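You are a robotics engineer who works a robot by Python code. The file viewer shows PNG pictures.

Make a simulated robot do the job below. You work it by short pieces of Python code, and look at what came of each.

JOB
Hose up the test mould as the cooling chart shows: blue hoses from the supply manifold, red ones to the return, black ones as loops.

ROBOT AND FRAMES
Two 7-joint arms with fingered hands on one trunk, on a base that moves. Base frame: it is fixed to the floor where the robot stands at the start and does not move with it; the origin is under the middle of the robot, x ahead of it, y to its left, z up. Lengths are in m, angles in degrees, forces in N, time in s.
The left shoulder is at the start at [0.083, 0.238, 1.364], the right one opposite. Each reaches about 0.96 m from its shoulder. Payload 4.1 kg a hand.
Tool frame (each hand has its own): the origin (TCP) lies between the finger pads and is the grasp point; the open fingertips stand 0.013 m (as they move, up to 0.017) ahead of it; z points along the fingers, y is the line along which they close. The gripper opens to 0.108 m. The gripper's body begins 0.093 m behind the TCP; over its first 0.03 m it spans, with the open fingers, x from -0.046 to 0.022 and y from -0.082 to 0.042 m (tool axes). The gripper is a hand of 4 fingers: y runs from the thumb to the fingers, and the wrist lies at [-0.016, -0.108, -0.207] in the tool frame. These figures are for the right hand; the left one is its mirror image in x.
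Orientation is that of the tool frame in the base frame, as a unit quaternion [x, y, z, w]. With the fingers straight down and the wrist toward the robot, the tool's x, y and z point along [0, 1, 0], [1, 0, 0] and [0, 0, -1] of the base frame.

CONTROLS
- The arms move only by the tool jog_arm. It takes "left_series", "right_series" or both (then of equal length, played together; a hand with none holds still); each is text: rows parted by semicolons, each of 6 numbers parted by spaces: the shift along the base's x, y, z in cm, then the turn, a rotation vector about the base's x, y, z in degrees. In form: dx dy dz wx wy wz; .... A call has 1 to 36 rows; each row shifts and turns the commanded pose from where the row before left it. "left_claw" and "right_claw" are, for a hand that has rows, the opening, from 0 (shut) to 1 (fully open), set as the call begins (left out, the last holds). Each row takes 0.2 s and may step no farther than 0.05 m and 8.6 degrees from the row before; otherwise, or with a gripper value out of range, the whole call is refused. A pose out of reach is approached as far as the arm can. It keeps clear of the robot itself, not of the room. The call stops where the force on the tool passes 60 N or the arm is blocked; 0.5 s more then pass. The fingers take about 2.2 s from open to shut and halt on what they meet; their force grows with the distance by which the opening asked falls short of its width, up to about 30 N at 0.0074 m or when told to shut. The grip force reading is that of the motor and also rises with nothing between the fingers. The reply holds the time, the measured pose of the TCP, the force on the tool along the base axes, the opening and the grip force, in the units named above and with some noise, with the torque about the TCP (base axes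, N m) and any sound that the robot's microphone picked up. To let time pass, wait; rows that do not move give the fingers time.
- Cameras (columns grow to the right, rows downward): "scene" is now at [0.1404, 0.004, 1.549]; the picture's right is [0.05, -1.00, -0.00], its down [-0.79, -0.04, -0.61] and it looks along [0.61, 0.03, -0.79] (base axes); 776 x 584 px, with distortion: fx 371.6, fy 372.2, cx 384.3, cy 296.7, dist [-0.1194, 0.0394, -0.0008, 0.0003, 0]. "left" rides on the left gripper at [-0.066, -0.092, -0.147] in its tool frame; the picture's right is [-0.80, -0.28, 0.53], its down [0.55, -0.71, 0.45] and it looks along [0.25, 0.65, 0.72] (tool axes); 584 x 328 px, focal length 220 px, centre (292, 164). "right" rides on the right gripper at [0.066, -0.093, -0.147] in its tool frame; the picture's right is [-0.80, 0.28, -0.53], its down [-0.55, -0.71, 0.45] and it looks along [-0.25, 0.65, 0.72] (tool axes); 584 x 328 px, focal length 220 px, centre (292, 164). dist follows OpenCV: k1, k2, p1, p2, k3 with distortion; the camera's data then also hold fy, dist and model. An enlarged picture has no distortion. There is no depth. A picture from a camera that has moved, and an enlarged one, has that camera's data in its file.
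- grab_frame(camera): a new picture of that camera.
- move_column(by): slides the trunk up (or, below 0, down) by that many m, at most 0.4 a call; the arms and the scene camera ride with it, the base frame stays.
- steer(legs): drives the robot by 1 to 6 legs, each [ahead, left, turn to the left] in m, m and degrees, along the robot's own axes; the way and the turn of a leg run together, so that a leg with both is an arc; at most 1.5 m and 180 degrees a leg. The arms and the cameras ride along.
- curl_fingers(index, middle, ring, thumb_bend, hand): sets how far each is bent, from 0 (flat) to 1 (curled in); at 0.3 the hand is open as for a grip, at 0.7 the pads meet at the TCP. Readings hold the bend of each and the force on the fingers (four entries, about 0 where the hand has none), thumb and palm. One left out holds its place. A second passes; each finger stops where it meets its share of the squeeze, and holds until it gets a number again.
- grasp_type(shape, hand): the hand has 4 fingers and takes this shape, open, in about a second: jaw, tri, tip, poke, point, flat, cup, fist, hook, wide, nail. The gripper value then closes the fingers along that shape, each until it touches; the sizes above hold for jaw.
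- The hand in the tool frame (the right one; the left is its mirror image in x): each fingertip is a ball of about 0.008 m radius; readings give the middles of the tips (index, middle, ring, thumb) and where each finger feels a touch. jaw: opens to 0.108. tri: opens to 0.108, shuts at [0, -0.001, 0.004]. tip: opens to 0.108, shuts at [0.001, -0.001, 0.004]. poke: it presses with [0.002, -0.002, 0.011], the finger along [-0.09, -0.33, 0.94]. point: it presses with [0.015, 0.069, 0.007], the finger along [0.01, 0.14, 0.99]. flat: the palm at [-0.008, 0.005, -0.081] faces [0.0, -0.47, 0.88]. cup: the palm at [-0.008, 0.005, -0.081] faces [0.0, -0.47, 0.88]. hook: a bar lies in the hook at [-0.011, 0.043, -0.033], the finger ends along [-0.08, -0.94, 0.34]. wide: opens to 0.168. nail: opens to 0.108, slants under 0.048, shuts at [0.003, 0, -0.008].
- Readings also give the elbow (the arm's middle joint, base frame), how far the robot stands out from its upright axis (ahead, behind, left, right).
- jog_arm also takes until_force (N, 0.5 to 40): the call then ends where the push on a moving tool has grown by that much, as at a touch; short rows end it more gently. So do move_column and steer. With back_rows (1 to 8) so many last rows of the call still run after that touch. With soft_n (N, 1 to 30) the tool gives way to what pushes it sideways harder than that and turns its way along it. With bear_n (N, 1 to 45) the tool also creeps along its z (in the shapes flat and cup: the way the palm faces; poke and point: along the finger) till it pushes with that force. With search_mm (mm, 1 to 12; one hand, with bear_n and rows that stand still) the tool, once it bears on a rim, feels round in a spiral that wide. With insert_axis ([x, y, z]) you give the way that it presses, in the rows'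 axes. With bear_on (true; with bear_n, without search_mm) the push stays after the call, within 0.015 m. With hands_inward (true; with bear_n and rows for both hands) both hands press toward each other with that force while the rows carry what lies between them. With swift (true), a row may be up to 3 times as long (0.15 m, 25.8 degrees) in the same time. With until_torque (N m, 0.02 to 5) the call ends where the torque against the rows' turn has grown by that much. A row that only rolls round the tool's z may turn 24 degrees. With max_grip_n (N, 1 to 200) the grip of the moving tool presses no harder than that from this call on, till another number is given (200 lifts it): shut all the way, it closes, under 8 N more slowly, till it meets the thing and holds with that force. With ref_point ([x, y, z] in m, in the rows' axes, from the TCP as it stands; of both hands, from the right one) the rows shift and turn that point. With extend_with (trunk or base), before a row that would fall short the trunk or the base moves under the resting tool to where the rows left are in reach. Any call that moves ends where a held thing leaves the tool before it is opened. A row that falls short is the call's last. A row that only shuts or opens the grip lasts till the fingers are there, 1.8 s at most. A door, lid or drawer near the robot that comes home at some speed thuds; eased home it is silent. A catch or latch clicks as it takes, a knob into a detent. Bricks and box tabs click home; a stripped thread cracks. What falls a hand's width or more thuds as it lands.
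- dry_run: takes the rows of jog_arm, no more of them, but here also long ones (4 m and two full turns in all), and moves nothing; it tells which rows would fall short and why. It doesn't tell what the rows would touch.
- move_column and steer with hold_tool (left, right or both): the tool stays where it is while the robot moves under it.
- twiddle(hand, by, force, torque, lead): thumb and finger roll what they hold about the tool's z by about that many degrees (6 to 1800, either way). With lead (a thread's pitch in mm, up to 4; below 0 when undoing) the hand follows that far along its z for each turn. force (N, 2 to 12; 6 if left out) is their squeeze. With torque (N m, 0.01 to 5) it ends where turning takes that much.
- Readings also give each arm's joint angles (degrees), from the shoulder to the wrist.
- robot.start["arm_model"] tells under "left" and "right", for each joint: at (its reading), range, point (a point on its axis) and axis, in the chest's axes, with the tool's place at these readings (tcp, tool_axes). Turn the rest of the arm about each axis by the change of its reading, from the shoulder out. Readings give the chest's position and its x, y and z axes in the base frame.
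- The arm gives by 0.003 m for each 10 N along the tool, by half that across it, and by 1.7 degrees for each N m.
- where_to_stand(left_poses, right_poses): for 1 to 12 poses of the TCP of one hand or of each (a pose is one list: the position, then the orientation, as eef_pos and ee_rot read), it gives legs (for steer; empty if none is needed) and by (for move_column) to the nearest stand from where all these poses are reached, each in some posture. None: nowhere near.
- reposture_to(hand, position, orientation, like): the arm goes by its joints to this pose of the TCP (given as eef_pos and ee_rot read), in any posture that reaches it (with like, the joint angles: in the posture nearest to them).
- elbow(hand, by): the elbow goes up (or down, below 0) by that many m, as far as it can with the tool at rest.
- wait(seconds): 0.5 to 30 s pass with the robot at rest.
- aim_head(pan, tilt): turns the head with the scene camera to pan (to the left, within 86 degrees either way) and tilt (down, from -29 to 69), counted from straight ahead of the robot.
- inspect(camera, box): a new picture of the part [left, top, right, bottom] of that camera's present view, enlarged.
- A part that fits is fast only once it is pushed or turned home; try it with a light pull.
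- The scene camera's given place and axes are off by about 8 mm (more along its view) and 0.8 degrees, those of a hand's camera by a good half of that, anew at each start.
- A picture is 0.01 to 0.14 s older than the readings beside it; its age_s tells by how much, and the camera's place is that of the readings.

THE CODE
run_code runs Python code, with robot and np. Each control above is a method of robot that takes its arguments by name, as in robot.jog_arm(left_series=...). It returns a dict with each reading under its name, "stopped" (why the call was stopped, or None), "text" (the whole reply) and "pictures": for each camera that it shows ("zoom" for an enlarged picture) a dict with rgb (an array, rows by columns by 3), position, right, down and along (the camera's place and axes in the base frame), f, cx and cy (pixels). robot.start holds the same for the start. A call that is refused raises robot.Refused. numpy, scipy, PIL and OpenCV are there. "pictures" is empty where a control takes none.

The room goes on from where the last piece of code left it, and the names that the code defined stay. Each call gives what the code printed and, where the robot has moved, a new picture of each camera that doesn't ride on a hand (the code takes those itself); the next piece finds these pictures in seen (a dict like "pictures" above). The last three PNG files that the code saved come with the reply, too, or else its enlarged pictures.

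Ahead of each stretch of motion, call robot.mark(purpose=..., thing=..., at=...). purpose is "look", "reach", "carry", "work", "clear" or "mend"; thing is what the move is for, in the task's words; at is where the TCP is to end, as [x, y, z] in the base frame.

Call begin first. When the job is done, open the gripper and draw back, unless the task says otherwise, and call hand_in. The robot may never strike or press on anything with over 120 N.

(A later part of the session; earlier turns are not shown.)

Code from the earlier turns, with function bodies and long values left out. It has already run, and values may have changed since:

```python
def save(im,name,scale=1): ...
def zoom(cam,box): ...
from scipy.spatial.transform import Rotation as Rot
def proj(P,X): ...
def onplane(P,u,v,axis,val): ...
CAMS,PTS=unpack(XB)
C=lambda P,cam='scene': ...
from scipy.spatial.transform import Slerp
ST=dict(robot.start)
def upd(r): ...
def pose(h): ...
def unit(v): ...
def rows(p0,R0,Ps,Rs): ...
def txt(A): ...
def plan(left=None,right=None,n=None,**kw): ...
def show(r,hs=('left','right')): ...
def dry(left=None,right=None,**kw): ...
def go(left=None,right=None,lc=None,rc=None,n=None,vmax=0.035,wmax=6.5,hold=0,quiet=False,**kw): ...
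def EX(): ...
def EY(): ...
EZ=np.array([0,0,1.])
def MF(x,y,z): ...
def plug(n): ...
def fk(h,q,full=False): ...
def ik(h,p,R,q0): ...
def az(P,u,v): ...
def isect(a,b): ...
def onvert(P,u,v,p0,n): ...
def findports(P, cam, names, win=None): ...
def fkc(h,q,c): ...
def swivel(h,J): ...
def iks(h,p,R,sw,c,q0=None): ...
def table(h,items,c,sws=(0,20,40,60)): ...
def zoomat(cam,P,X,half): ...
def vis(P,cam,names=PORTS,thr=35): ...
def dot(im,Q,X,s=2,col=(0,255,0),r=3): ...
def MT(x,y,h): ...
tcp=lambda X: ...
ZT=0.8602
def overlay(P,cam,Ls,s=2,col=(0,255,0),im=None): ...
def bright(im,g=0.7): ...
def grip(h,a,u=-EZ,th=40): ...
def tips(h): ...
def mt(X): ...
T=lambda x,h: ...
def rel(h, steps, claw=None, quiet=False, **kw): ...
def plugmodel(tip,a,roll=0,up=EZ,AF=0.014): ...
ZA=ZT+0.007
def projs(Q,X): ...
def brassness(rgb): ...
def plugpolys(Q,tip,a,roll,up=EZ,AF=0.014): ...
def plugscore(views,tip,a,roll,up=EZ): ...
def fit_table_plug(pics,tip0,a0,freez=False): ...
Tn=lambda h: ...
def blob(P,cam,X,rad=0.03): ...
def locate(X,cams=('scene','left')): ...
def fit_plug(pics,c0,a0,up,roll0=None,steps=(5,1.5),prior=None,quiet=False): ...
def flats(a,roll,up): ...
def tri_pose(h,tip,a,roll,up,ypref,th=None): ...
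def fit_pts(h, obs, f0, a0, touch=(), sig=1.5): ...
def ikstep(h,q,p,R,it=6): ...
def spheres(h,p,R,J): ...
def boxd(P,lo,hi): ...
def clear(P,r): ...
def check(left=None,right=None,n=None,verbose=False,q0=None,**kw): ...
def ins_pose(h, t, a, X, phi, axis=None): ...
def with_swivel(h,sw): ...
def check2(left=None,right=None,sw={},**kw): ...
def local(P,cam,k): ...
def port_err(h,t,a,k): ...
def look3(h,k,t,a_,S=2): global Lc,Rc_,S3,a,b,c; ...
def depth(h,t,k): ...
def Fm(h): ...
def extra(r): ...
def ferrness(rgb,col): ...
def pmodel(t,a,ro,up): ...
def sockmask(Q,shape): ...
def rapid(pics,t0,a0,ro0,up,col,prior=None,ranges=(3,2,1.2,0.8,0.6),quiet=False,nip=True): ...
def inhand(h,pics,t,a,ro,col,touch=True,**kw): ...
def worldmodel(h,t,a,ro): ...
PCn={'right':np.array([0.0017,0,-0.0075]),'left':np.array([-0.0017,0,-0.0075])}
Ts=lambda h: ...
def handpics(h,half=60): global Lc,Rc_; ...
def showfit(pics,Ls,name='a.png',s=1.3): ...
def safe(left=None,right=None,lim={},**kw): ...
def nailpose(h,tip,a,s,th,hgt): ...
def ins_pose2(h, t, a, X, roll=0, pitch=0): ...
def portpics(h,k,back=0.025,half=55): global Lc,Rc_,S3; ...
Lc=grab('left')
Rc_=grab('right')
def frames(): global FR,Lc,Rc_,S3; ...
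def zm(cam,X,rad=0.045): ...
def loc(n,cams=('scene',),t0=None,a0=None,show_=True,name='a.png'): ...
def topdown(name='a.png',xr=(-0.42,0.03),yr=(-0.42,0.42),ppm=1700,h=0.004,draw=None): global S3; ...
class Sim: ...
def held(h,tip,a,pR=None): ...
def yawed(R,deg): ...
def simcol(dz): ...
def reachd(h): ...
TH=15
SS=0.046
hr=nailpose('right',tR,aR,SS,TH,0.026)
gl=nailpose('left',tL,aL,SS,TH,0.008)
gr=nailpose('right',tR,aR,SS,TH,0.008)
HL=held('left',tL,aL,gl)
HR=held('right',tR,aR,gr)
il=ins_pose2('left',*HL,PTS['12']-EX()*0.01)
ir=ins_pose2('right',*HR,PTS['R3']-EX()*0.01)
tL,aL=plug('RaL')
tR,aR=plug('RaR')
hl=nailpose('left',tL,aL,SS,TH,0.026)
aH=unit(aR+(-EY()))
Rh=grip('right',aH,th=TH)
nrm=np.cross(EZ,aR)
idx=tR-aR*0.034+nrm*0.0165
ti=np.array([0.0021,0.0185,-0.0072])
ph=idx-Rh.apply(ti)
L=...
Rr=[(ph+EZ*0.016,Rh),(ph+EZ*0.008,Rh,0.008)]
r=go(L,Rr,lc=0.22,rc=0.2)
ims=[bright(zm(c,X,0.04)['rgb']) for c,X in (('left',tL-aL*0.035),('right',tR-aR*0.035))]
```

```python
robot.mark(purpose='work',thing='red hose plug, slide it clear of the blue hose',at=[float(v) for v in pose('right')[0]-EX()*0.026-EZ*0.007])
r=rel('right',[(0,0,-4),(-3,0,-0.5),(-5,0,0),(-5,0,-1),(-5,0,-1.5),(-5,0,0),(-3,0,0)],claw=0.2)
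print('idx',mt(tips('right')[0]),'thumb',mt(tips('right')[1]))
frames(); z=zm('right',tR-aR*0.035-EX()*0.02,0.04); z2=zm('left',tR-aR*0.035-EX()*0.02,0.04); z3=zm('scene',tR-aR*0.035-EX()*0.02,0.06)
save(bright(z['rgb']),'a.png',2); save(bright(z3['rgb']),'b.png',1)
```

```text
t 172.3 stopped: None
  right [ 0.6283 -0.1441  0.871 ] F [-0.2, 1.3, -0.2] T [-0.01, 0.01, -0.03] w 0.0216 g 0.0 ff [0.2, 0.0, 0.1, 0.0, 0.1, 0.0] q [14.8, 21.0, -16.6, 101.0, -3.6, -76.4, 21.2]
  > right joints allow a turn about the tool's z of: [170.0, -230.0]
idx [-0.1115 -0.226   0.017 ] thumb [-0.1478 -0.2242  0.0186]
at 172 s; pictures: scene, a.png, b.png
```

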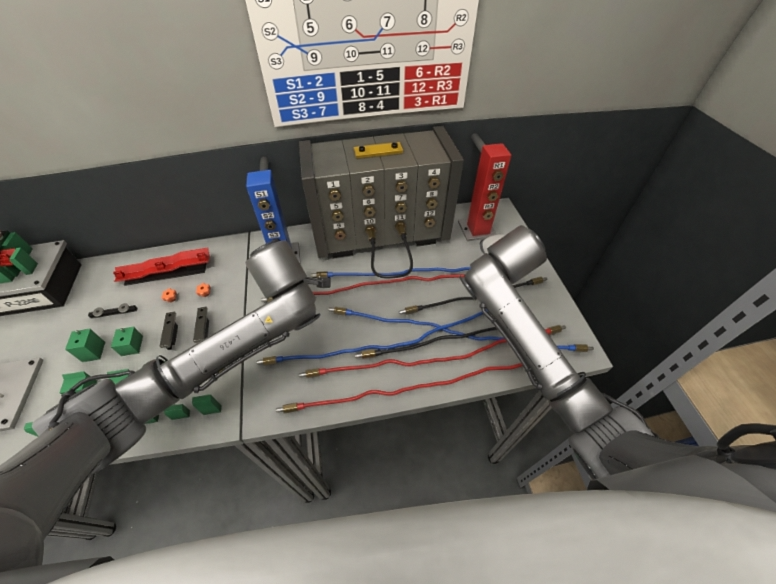

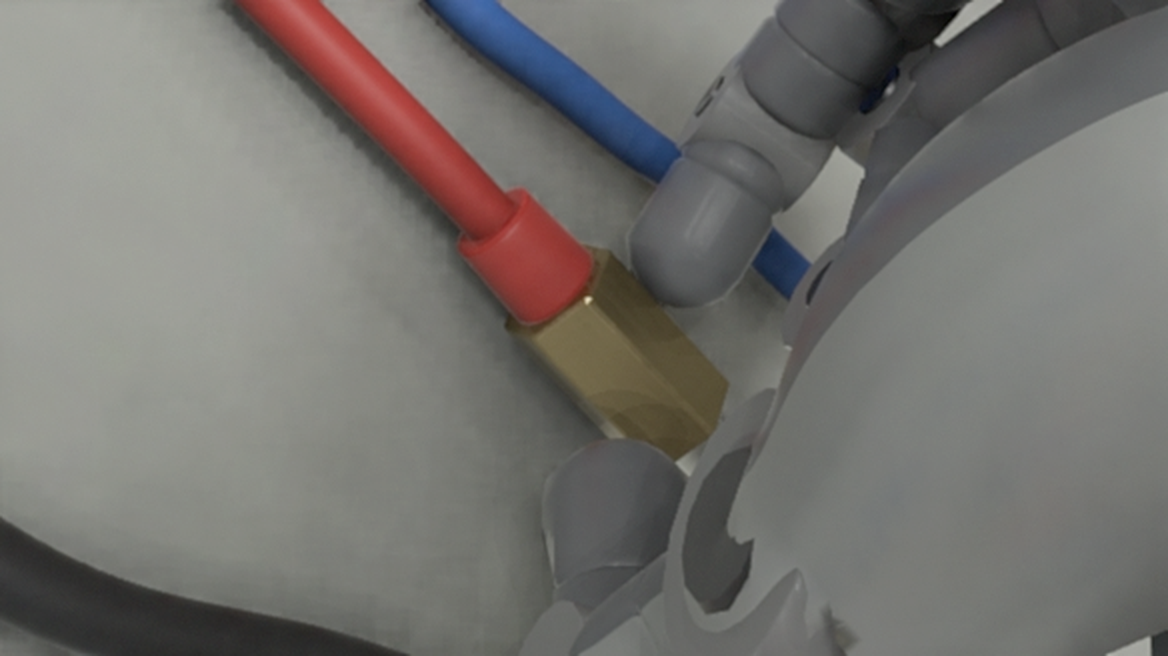

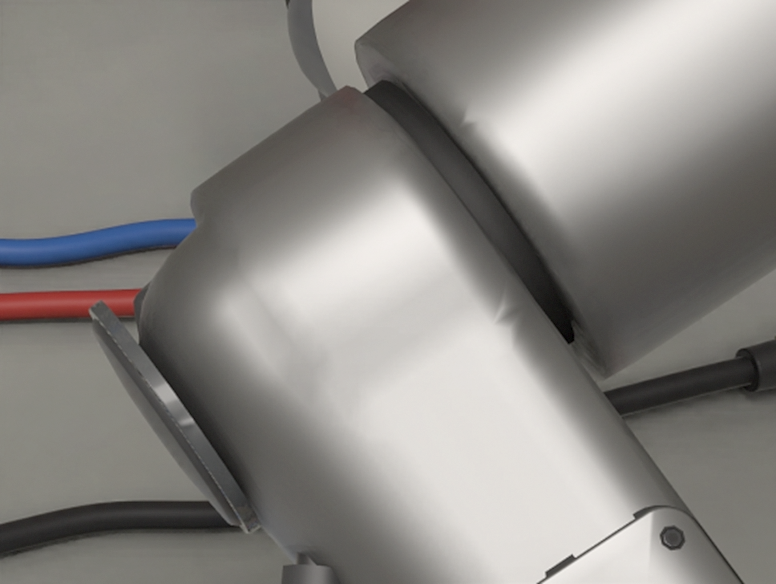

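```python
def ontable(h,n,col,t0=None,a0=None,coarse=True):
    t,a=plug(n) if t0 is None else (t0,a0)
    z=zm(h,t-a*0.04,0.035); pics=[(z,h)]
    if coarse: t,a=fit_table_plug(pics,t,a)
    pr=lambda t_,a_,r_:[(t_[2]-a_[2]*0.027-ZA)/0.0002,a_[2]/0.004]
    t2,a2,ro=rapid(pics,t,a,0,EZ,col,prior=pr,nip=False,ranges=(3,2,1.2,0.8))
    print(n,'pinch pt',mt(t2-a2*0.046).round(4),'yaw %.1f roll %.1f'%(np.degrees(np.arctan2(a2@EY(),a2@EX())),np.degrees(ro)),' before',mt(plug(n)[0]-plug(n)[1]*0.046).round(4))
    return t2,a2,ro,pics
oR=ontable('right','RaR','R',tR-EX()*0.024,aR); oL=ontable('left','RaL','R',coarse=False)
showfit(oR[3],plugmodel(*oR[:3]),'a.png',2); showfit(oL[3],plugmodel(*oL[:3]),'b.png',2)
Q=C(z,'right')
for u,v in [(470,15),(560,75),(660,150),(790,275),(30,565),(300,655)]: print(mt(onplane(Q,u/2,v/2,2,ZT+0.004)).round(4))
```

```text
plug centre [-0.1219 -0.2293  0.007 ] yaw -97.0 score 399
edges {('right', 'b'): 65, ('right', 'f'): 44, ('right', 'n'): 0} moved [-0.2 -0.1 -0.1 -0.   1.1 -0.7] sd [0.2 0.2 0.2 0.1 0.3 0.3]
RaR pinch pt [-0.1192 -0.2106  0.007 ] yaw -98.8 roll -4.0  before [-0.1012 -0.2125  0.007 ]
edges {('left', 'b'): 22, ('left', 'f'): 31, ('left', 'n'): 0} moved [ 0.4  0.9  0.  -0.   0.  -0.4] sd [0.3 0.3 0.2 0.1 0.5 0.5]
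RaL pinch pt [-0.0894  0.2568  0.007 ] yaw 89.3 roll -2.3  before [-0.0899  0.2559  0.007 ]
[-0.0917 -0.1939  0.004 ]
[-0.0889 -0.2102  0.004 ]
[-0.0867 -0.2309  0.004 ]
[-0.0879 -0.2626  0.004 ]
[-0.1754 -0.1726  0.004 ]
[-0.1716 -0.2008  0.004 ]
at 172 s; pictures: a.png, b.png
```

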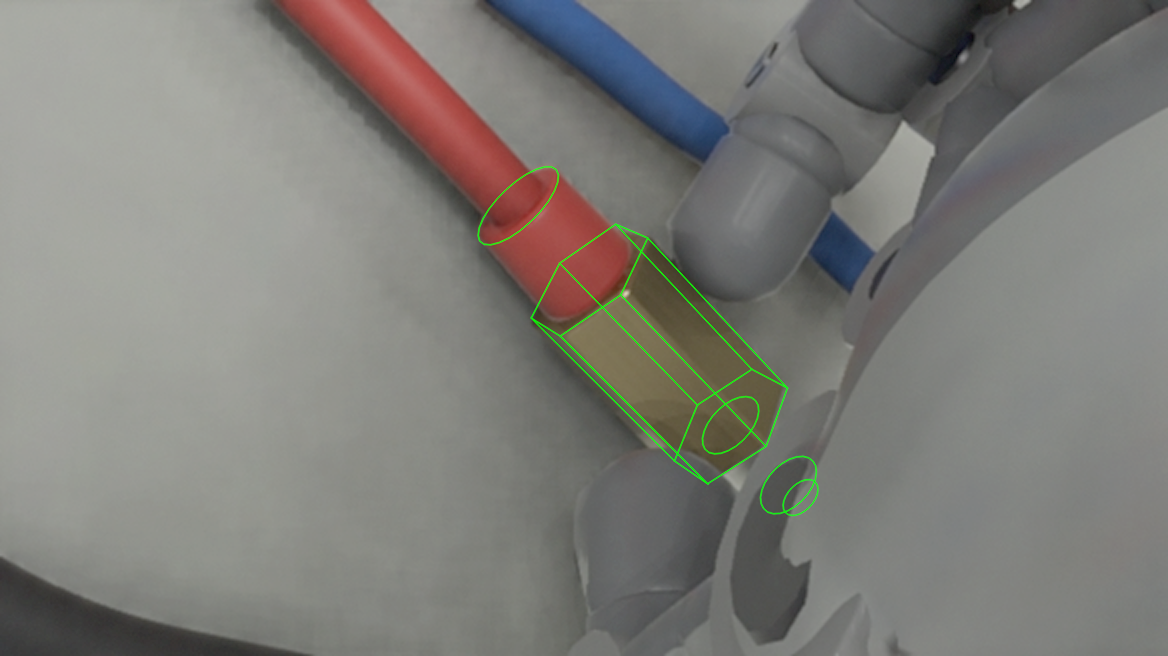

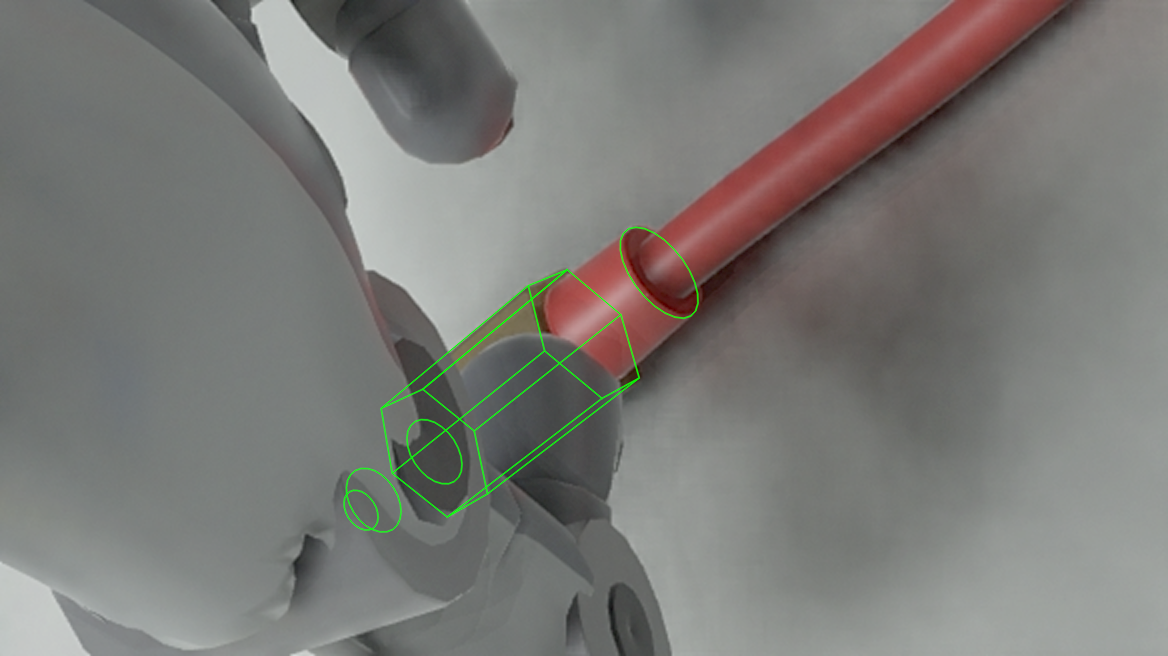

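```python
def both(steps,**kw):
    # steps: {hand: [(mm in mould axes)...]}
    a={}
    for h,s_ in steps.items(): a[h+'_series']=txt(np.array([np.r_[(EX()*s[0]+EY()*s[1]+EZ*s[2])/10,0,0,0] for s in s_]))
    r=upd(robot.jog_arm(**a,**kw)); return r
def brief(hs,r=None):
    for h in hs:
        i,t=tips(h); print(' ',h,'pinch',(mt((i+t)/2)*1000).round(1),'h i/t',round((i[2]-ZT)*1000,1),round((t[2]-ZT)*1000,1),'F',Fm(h).round(1),'w',ST[h+'_gripper_width'],'ff',ST[h+'_finger forces'])
    if r: print('  t',r['time'],r['stopped'],extra(r))
HELD={}
def descend(T,off={},via={}):
    W={}
    for h,(t,a) in T.items():
        o=off.get(h,np.zeros(3)); p,R=nailpose(h,t+o,a,SS,TH,0.006)
        W[h]=via.get(h,[])+[(p+EZ*0.009,R,0.008),(p,R,0.005)]
    r=go(W.get('left'),W.get('right'),until_force=3,quiet=True); brief(T,r)
    r=both({h:[(0,0,0)]*2 for h in T},bear_n=3); brief(T,r)
def shut(T):
    r=both({h:[(0,0,0)]*3 for h in T},**{h+'_claw':0 for h in T},max_grip_n=8,bear_n=3); brief(T,r)
    r=both({h:[(0,0,0)]*3 for h in T},**{h+'_claw':0 for h in T},max_grip_n=24); brief(T,r)
TT={'left':oL[:2],'right':oR[:2]}
robot.mark(purpose='reach',thing='red hose, both plugs',at=[float(v) for v in nailpose('right',*oR[:2],SS,TH,0.008)[0]])
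pv,Rv=nailpose('right',oR[0]-EX()*0.001,oR[1],SS,TH,0.018)
descend(TT,off={'right':-EX()*0.001},via={'right':[(pv,Rv,0.008)]})
frames(); zz={h:zm(h,TT[h][0]-TT[h][1]*0.04,0.035) for h in TT}
showfit([(zz['left'],'left'),(zz['right'],'right')],plugmodel(*oL[:3])+plugmodel(*oR[:3]),'a.png',1.4)
for h in TT: print(h,mt(TT[h][0]-TT[h][1]*SS))
```

```text
left pinch [-89.9 256.9  10.5] h i/t 10.3 10.7 F [0.  0.3 2.1] w 0.024 ff [0.0, 0.0, 0.1, 0.1, 1.7, 0.0]
  right pinch [-120.8 -211.4   10.3] h i/t 9.5 11.1 F [ 0.6 -0.7 -0.2] w 0.0216 ff [0.0, 0.1, 0.0, 0.0, 0.0, 0.0]
  t 174.2 stopped in row 6 (left hand): the force on the tool changed by as much as was asked; the commanded pose now lies on the row's line, as far along as the tool got ["stopped in row 6 (left hand): the force on the tool changed by as much as was asked; the commanded pose now lies on the row's line, as far along as the tool got"]
  left pinch [-89.8 257.   10.5] h i/t 10.3 10.7 F [ 0.4 -0.7  2.5] w 0.0242 ff [0.1, 0.0, 0.1, 0.1, 2.2, 0.1]
  right pinch [-121.4 -211.5    9.9] h i/t 9.1 10.8 F [-0.6 -0.5  1.9] w 0.0216 ff [0.4, 0.1, 0.0, 0.0, 1.5, 0.1]
  t 174.9 None []
left [-0.0894  0.2568  0.007 ]
right [-0.1192 -0.2106  0.007 ]
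at 175 s; pictures: scene, a.png
```

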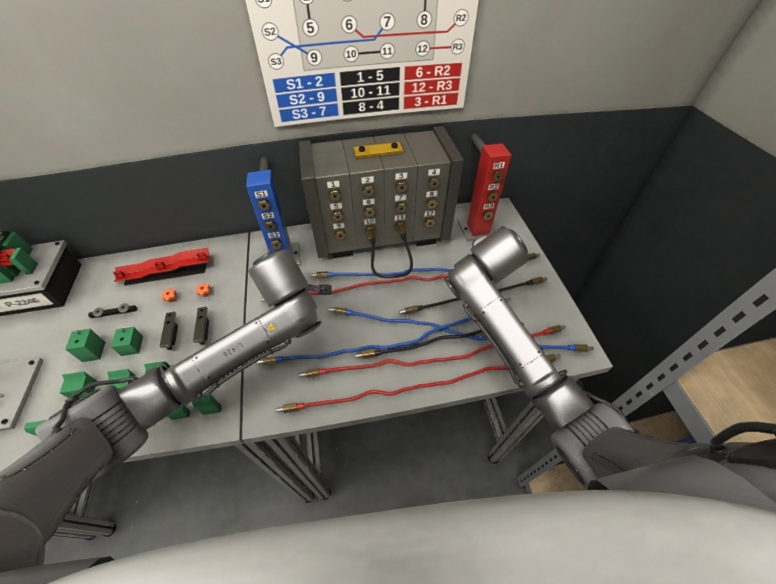

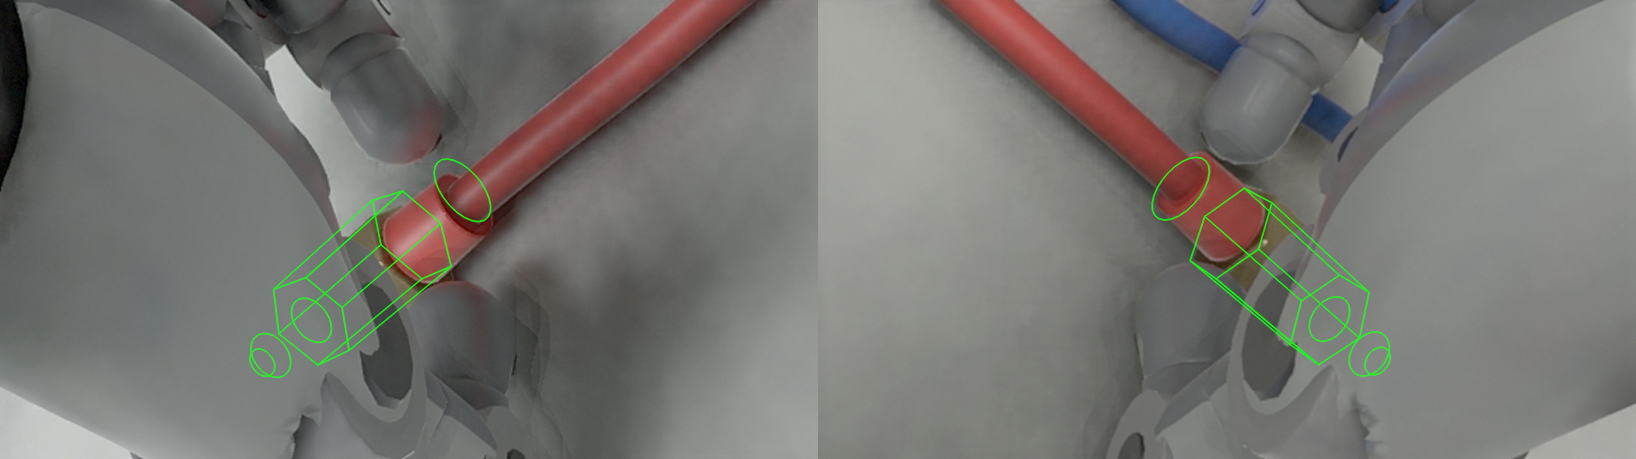

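```python
shut(TT)
def note_held(T):
    for h,(t,a) in T.items():
        p,R=pose(h); i,th=tips(h); m=(i+th)/2; n=np.cross(EZ,a); t2=t+n*((m-t)@n)
        HELD[h]=[*held(h,t2,a),0.0]; print(h,'s',round((t2-m)@a,4),'held',HELD[h][0].round(4),HELD[h][1].round(3))
note_held(TT)
frames(); zz={h:zm(h,TT[h][0]-TT[h][1]*0.04,0.035) for h in TT}
showfit([(zz['left'],'left'),(zz['right'],'right')],worldmodel('left',*HELD['left'][:2],np.pi/2)+worldmodel('right',*HELD['right'][:2],np.pi/2),'a.png',1.4)
print(ST['left_fingertips'],ST['right_fingertips'])
```

```text
left pinch [-88.6 255.2   8.8] h i/t 8.9 8.7 F [1.4 0.5 2.7] w 0.0082 ff [7.4, 0.0, 0.1, 0.1, 7.6, 0.1]
  right pinch [-121.9 -209.8   10.1] h i/t 10.3 9.9 F [0.7 0.4 3.3] w 0.0084 ff [7.6, 0.0, 0.0, 0.1, 7.8, 0.0]
  t 177.2 None []
  left pinch [-89.2 254.6   8.4] h i/t 8.1 8.6 F [-0.4  0.4  2.1] w 0.0073 ff [11.0, 0.1, 0.1, 0.1, 11.3, 0.1]
  right pinch [-122.  -209.9   10.2] h i/t 10.5 9.9 F [-0.7  0.5  1.7] w 0.0077 ff [20.0, 0.0, 0.0, 0.1, 20.0, 0.0]
  t 178.3 None []
left s 0.0482 held [0.0432 0.0002 0.0057] [0.965 0.024 0.261]
right s 0.0463 held [-0.0408  0.0002  0.0056] [-0.967  0.022  0.254]
[[-0.0032, 0.0096, -0.0074], [0.0091, -0.0025, -0.0643], [0.0272, -0.0045, -0.0718], [-0.0027, -0.0113, -0.0089]] [[0.0041, 0.0092, -0.0093], [-0.0089, -0.0032, -0.0632], [-0.0266, -0.0057, -0.0714], [0.0023, -0.0105, -0.0092]]
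at 178 s; pictures: scene, a.png
```

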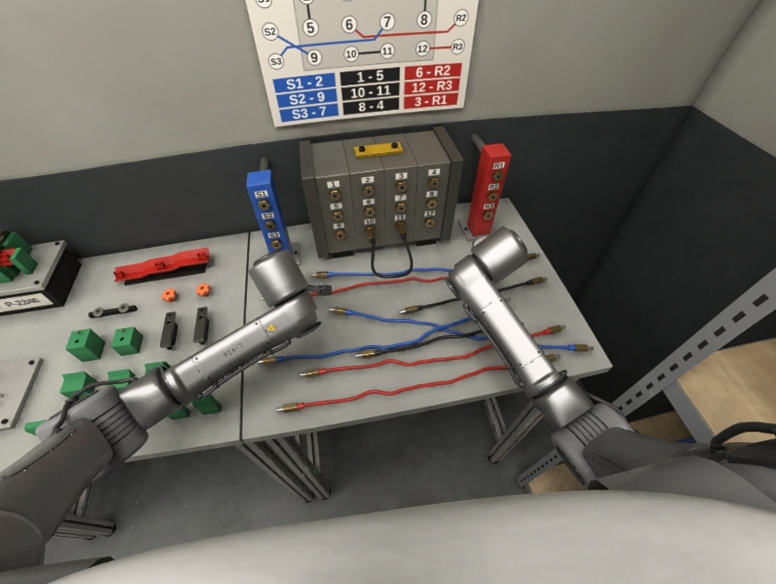

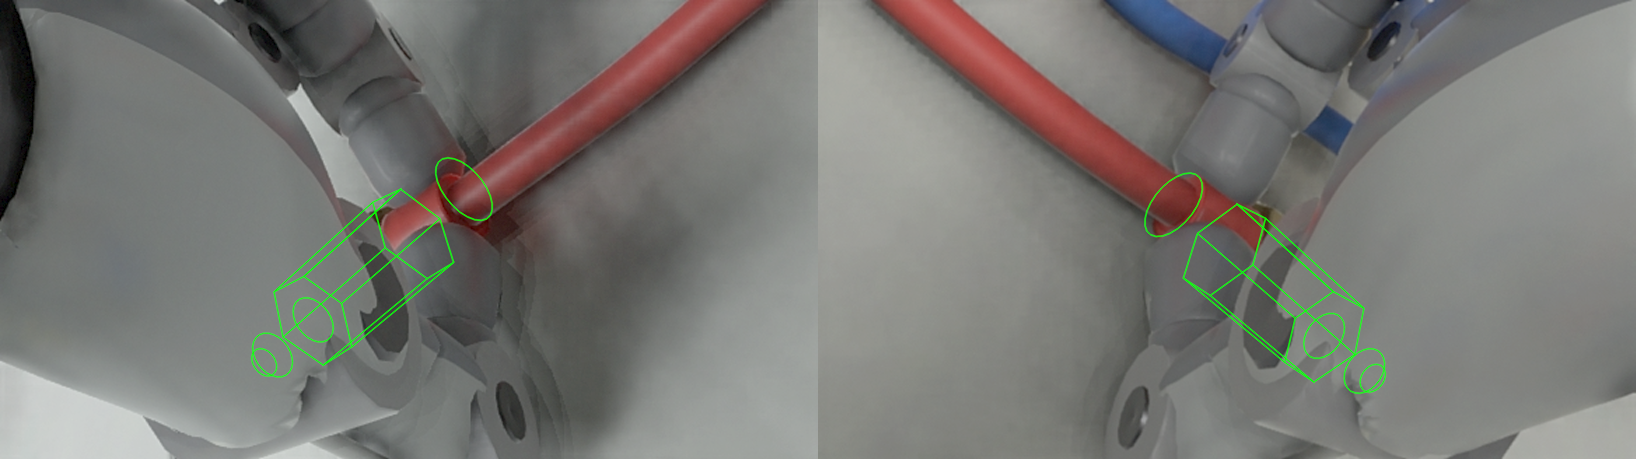

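```python
robot.mark(purpose='carry',thing='red hose to port 12 and R3',at=[float(v) for v in ir[0]])
r=both({'left':[(0,0,4),(-3,-1,7),(-10,-1,9),(-15,0,5)],'right':[(0,0,4),(-3,1,7),(-8,1,9),(-10,0,5)]},left_claw=0,right_claw=0,max_grip_n=24); brief(TT,r)
def ownpics(hs):
    return [(zoom(h,[232,172,372,251] if h=='right' else [212,172,352,251]),h) for h in hs]
pp=ownpics(['left','right'])
showfit(pp,worldmodel('left',*HELD['left'][:2],np.pi/2)+worldmodel('right',*HELD['right'][:2],np.pi/2),'a.png',1.4)
print(ST['left_fingertips'],ST['right_fingertips'])
```

```text
left pinch [-119.6  253.9   32.5] h i/t 32.0 32.9 F [ 0.2 -0.5  0. ] w 0.0043 ff [9.3, 0.1, 0.0, 0.1, 10.1, 0.1]
  right pinch [-140.6 -208.7   31.7] h i/t 31.5 31.8 F [ 0.6  0.4 -0.1] w 0.0057 ff [9.6, 0.1, 0.0, 0.0, 10.4, 0.1]
  t 179.7 None []
[[-0.0031, 0.0095, -0.007], [0.0091, -0.0025, -0.0643], [0.0279, -0.0037, -0.0713], [-0.0027, -0.0113, -0.0089]] [[0.0034, 0.0097, -0.0076], [-0.0095, -0.0019, -0.0626], [-0.0274, -0.0041, -0.0708], [0.0023, -0.0102, -0.0087]]
at 180 s; pictures: scene, a.png
```

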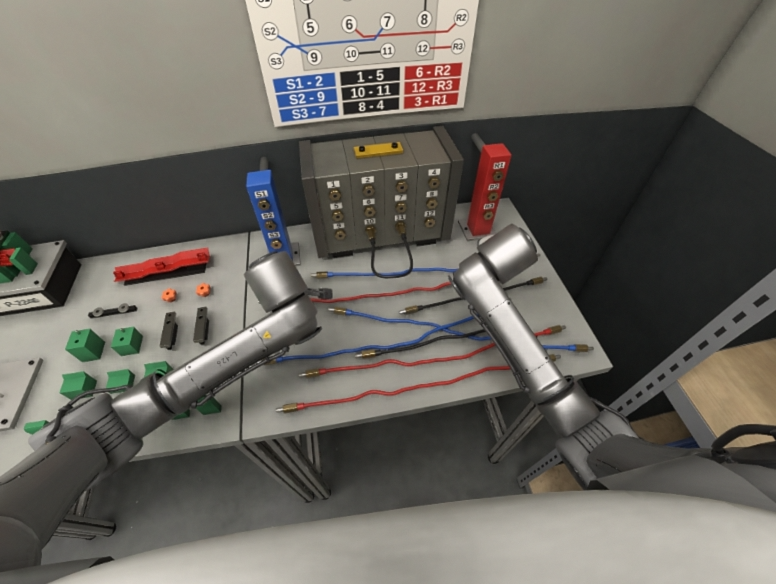

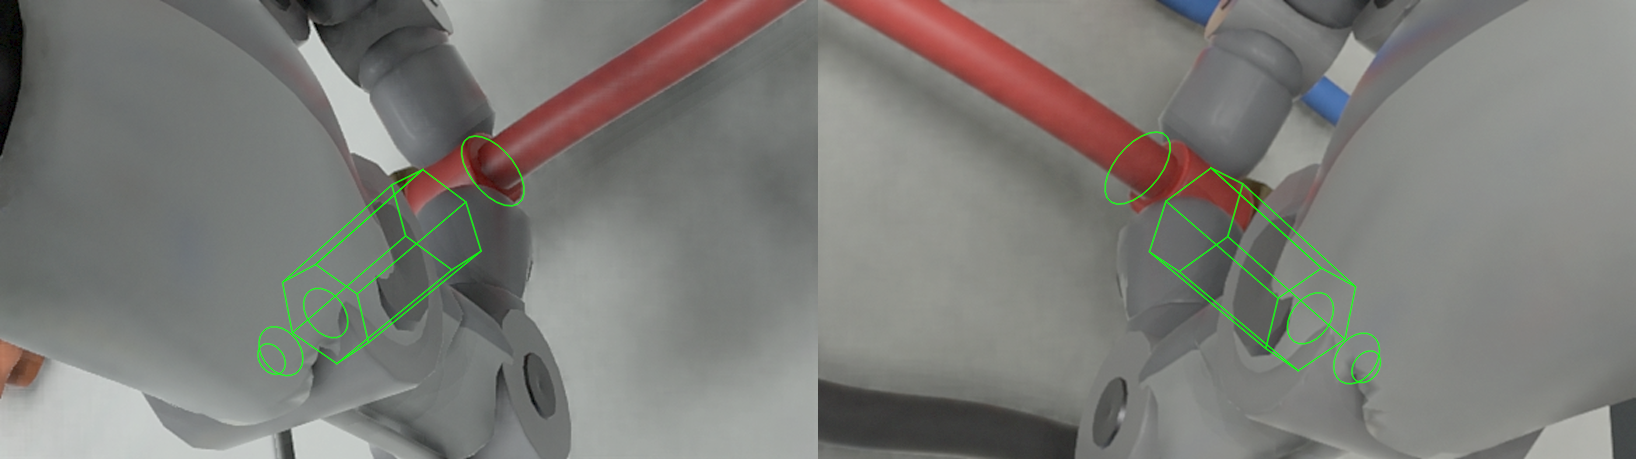

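```python
HELD['right'][0]=HELD['right'][0]+HELD['right'][1]*0.002
r=upd(robot.elbow(hand='right',by=-0.02)); print(r['right_elbow'],reachd('right'),extra(r))
def atp(h,X,R): return (X-R.apply(PCn[h]),R)
def insp(h,k,back,dz=0,roll=0): return ins_pose2(h,HELD[h][0],HELD[h][1],PTS[k]-EX()*back+EZ*dz,roll=roll)
Rl,Rr_=pose('left')[1],pose('right')[1]
L=[atp('left',MT(-0.19,0.25,0.04),Rl),atp('left',MT(-0.19,0.225,0.10),yawed(Rl,-12)),atp('left',MT(-0.14,0.10,0.16),yawed(Rl,-42)),insp('left','12',0.035,0.05),(*insp('left','12',0.016,0.008),0.02),(*insp('left','12',0.012),0.008)]
Rr=[atp('right',MT(-0.195,-0.207,0.04),Rr_),atp('right',MT(-0.19,-0.205,0.10),yawed(Rr_,12)),atp('right',MT(-0.13,-0.21,0.16),yawed(Rr_,45)),insp('right','R3',0.035,0.05),(*insp('right','R3',0.016,0.008),0.02),(*insp('right','R3',0.012),0.008)]
def sync(left,right,vmax=0.03,wmax=6.0):
    # both hands pass their k-th waypoints together
    W={'left':left,'right':right}; W={h:w for h,w in W.items() if w}; n=len(next(iter(W.values()))); seg=np.zeros(n); PP={};RR={}
    for h,w in W.items():
        PP[h]=[pose(h)[0]]+[np.asarray(x[0],float) for x in w]; RR[h]=[pose(h)[1]]+[x[1] for x in w]
        for i in range(n): seg[i]=max(seg[i],np.linalg.norm(PP[h][i+1]-PP[h][i])/(w[i][2] if len(w[i])>2 else vmax),np.degrees((RR[h][i+1]*RR[h][i].inv()).magnitude())/wmax,0.3)
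    out={}
    for h in W:
        out[h]=[]
        for i in range(n):
            d=np.linalg.norm(PP[h][i+1]-PP[h][i]); out[h].append((PP[h][i+1]+(0 if d>1e-5 else 1e-5),RR[h][i+1],max(d,1e-5)/seg[i]))
    return out.get('left'),out.get('right')
L,Rr=sync(L,Rr)
safe(L,Rr)
r=go(L,Rr,lc=0,rc=0,quiet=True); brief(TT,r); print(r['right_elbow'],r['left_joint angles'],r['right_joint angles'])
port_err('left',*HELD['left'][:2],'12'); port_err('right',*HELD['right'][:2],'R3')
frames()
pl=[ownpics(['left'])[0],(zm('right',PTS['12']-EX()*0.03,0.04),'right'),(zm('scene',PTS['12']-EX()*0.03,0.04),'scene')]
pr=[ownpics(['right'])[0],(zm('left',PTS['R3']-EX()*0.03,0.04),'left'),(zm('scene',PTS['R3']-EX()*0.03,0.04),'scene')]
showfit(pl,worldmodel('left',*HELD['left'][:2],np.pi/2),'a.png',1.2); showfit(pr,worldmodel('right',*HELD['right'][:2],np.pi/2),'b.png',1.2)
save(np.vstack([bright(Lc['rgb']),bright(Rc_['rgb'])]),'c.png',1.7)
```

```text
[0.1898, -0.069, 0.9473] (0.537, 2) []
27 rows; near: {'l table': (14, 0, 11), 'l mould': (27, 26, 9), 'r table': (12, 0, 11), 'r manif': (26, 26, 10), 'arms': (36, 21, [2, 2])} ik err {'left': np.float64(0.1), 'right': np.float64(0.2)} joint margin {'left': (14, np.int64(6)), 'right': (15, np.int64(6))} TCP gap max 0.472
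   left end q [ 68.   2. -64.  58.  64. -49. -28.] elbow [0.424 0.343 1.169]
   right end q [ 39.  31.  -0.  72.  67. -95. -85.] elbow [ 0.333 -0.215  1.084]
  left pinch [ -59.6 -107.    79.9] h i/t 79.5 80.4 F [-0.8 -0.4 -0.5] w 0.0017 ff [10.9, 0.0, 0.1, 0.0, 10.7, 0.1]
  right pinch [ -60.1 -249.3   81.1] h i/t 80.4 81.7 F [-0.3  0.4 -0.8] w 0.0014 ff [11.2, 0.1, 0.0, 0.0, 11.0, 0.1]
  t 187.3 None []
[0.322, -0.2441, 1.1009] [67.3, 2.7, -63.2, 59.7, 62.3, -48.7, -26.3] [38.3, 37.4, -9.0, 73.5, 75.8, -88.3, -82.8]
tip rel port (mm) [-11.8  -1.7  -0.6] axis yaw,pitch [ 0.3 -0.2]
tip rel port (mm) [-12.6   0.8  -0. ] axis yaw,pitch [0.  0.1]
at 187 s; pictures: scene, a.png, b.png, c.png
```

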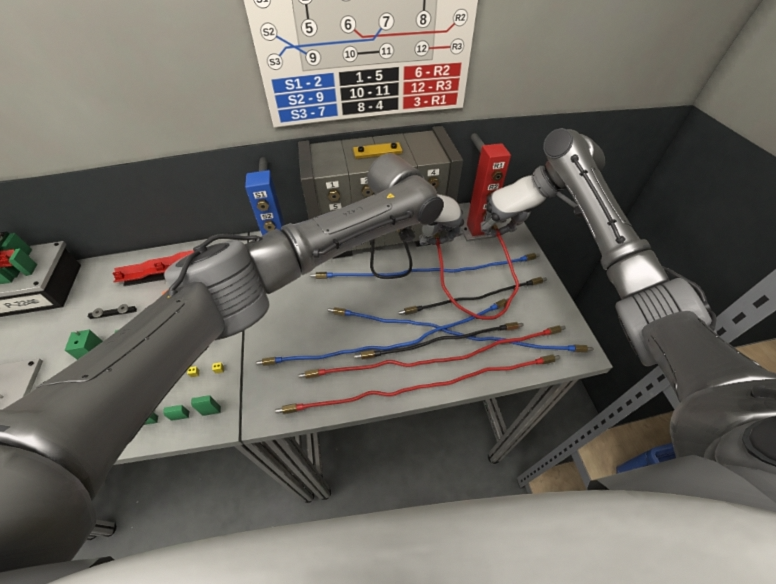

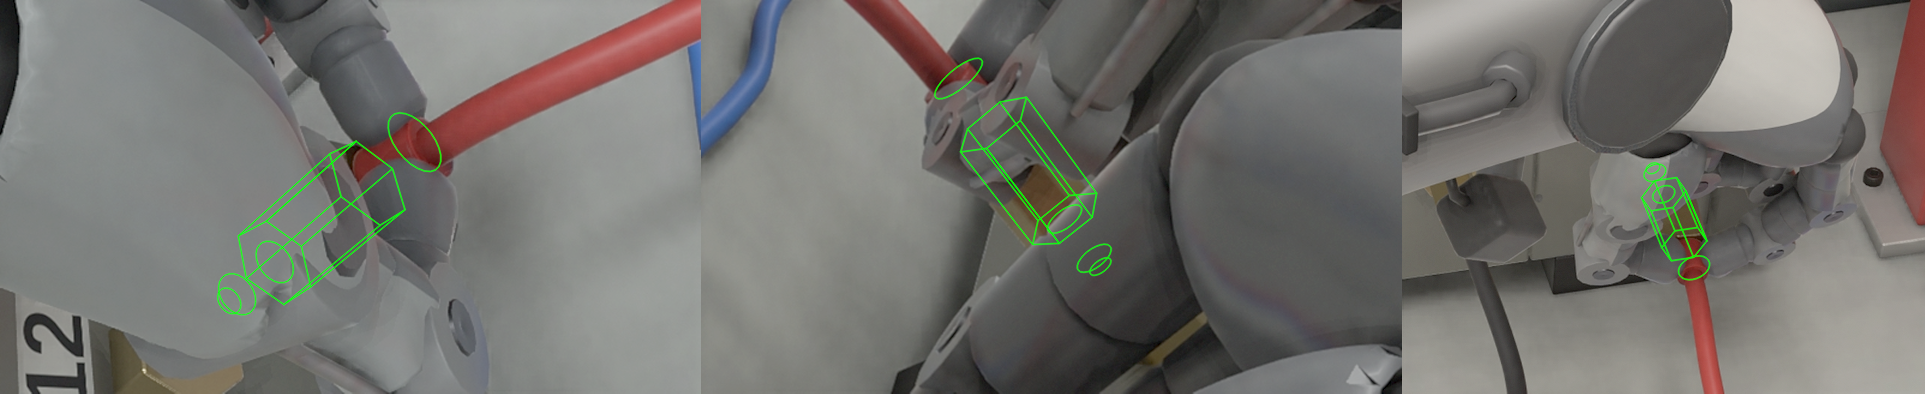

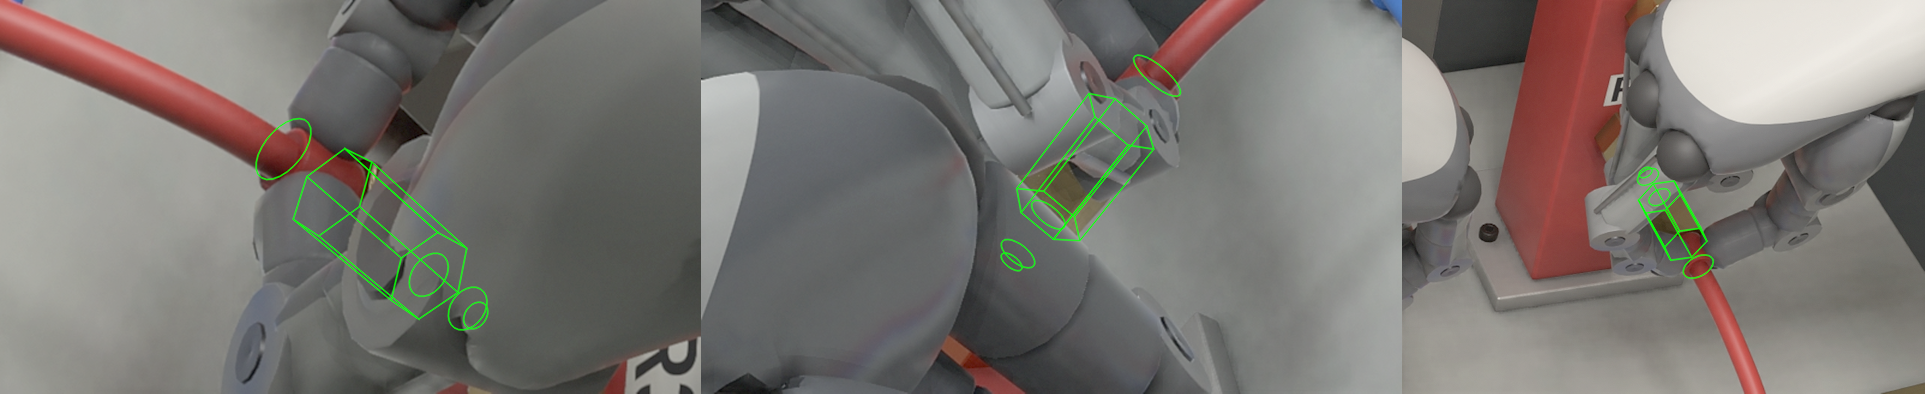

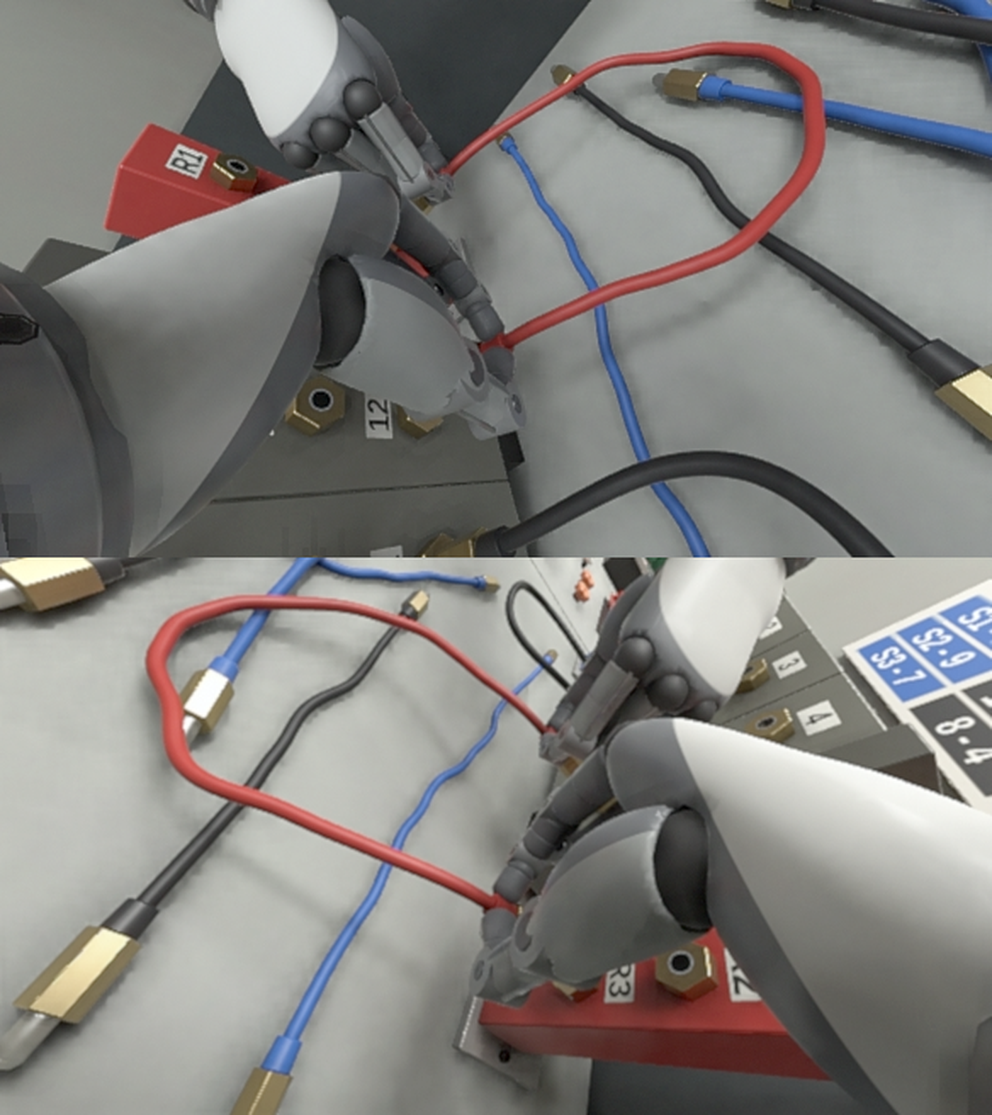

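```python
def ppics(h,k,rad=0.03):
    o='left' if h=='right' else 'right'; p,R=pose(h); X=p+R.apply(HELD[h][0]-HELD[h][1]*0.03)
    return [ownpics([h])[0],(zm(o,X,rad),o),(zm('scene',X,rad),'scene')]
FIT={}
for h,k,nm in (('left','12','a.png'),('right','R3','b.png')):
    pp=ppics(h,k); FIT[h]=inhand(h,pp,HELD[h][0],HELD[h][1],np.pi/2,'R',nip=False); port_err(h,*FIT[h][:2],k)
    showfit(pp,worldmodel(h,*FIT[h]),nm,1.2)
for cam in ('left','right','scene'): vis(FR[cam],cam)
z=zm('left',PTS['8'],0.05); vis(z,'left'); z=zm('right',PTS['R2'],0.05); vis(z,'right');z=zm('scene',PTS['R1'],0.05); vis(z,'scene');
```

```text
edges {('left', 'b'): 6, ('left', 'f'): 24, ('left', 'n'): 0, ('right', 'b'): 15, ('right', 'f'): 10, ('right', 'n'): 0, ('scene', 'b'): 17, ('scene', 'f'): 17, ('scene', 'n'): 0} moved [-0.1 -1.6 -1.6  3.2 -1.5  3.4] sd [0.1 0.1 0.1 0.2 0.2 0.5]
left tip [0.0427 0.0044 0.0059] axis [0.9693 0.1195 0.2151] theta 12.5 yaw 6.9 roll 109.2
tip rel port (mm) [-12.1  -5.8  -0.9] axis yaw,pitch [-5.2  2.4]
edges {('right', 'b'): 7, ('right', 'f'): 19, ('right', 'n'): 0, ('left', 'b'): 10, ('left', 'f'): 5, ('left', 'n'): 0, ('scene', 'b'): 24, ('scene', 'f'): 15, ('scene', 'n'): 0} moved [1.5 1.1 1.3 2.5 3.  0.2] sd [0.2 0.3 0.2 0.5 0.3 0.3]
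right tip [-0.0448  0.0033  0.0029] axis [-0.9812  0.0971  0.1665] theta 9.6 yaw 5.6 roll 90.9
tip rel port (mm) [-11.3   3.9   3.6] axis yaw,pitch [4.4 5.2]
left {'8': ([-0.5, 0.3], 46)}
right {'R2': ([1.7, -0.5], 53)}
scene {}
left {'8': ([-0.2, 1.3], 80)}
right {'R2': ([4.8, -0.5], 82)}
scene {'R1': ([-0.3, 0.8], 97)}
at 187 s; pictures: a.png, b.png
```

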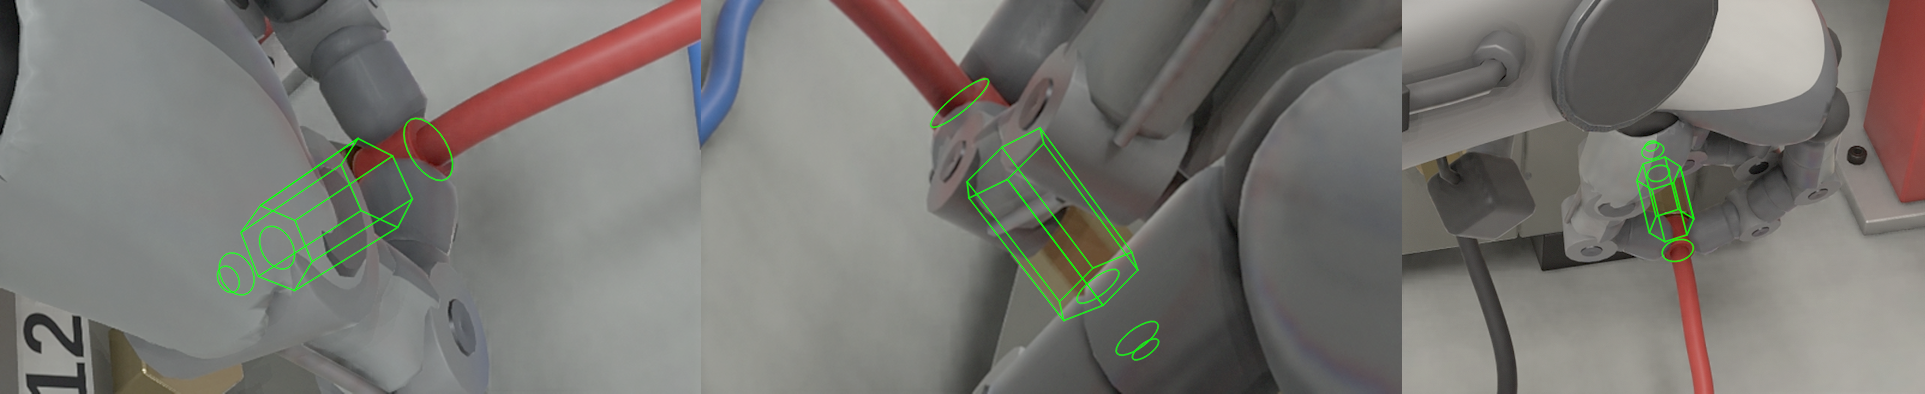

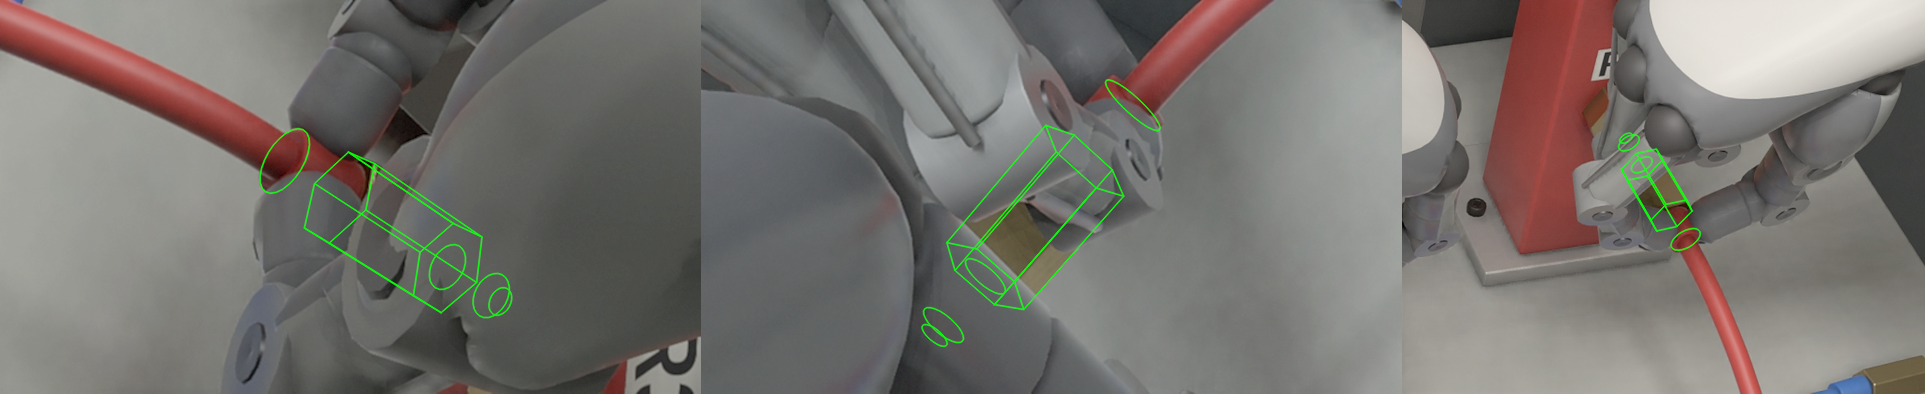

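```python
def big(h,models,name,cams=None,rad=0.02):
    o='left' if h=='right' else 'right'; p,R=pose(h); X=p+R.apply(HELD[h][0]-HELD[h][1]*0.035); rowsI=[]
    pics=[(zm(c,X,rad),c) for c in (cams or (h,o,'scene'))]
    for k,m in enumerate([None]+models):
        ims=[]
        for P,c in pics:
            s=2.4 if c!='scene' else 2.6; im=overlay(P,c,worldmodel(h,*m) if m else [],s); u=(proj(C(P,c),X)*s).astype(int); w=290
            im=np.pad(im,((w,w),(w,w),(0,0))); ims.append(im[u[1]+40:u[1]+2*w-40,u[0]:u[0]+2*w])
        rowsI.append(np.hstack(ims))
    save(bright(np.vstack(rowsI),0.55),name); return pics
bl=big('left',[FIT['left']],'a.png'); br=big('right',[FIT['right']],'b.png')
```

```text
at 187 s; pictures: a.png, b.png
```

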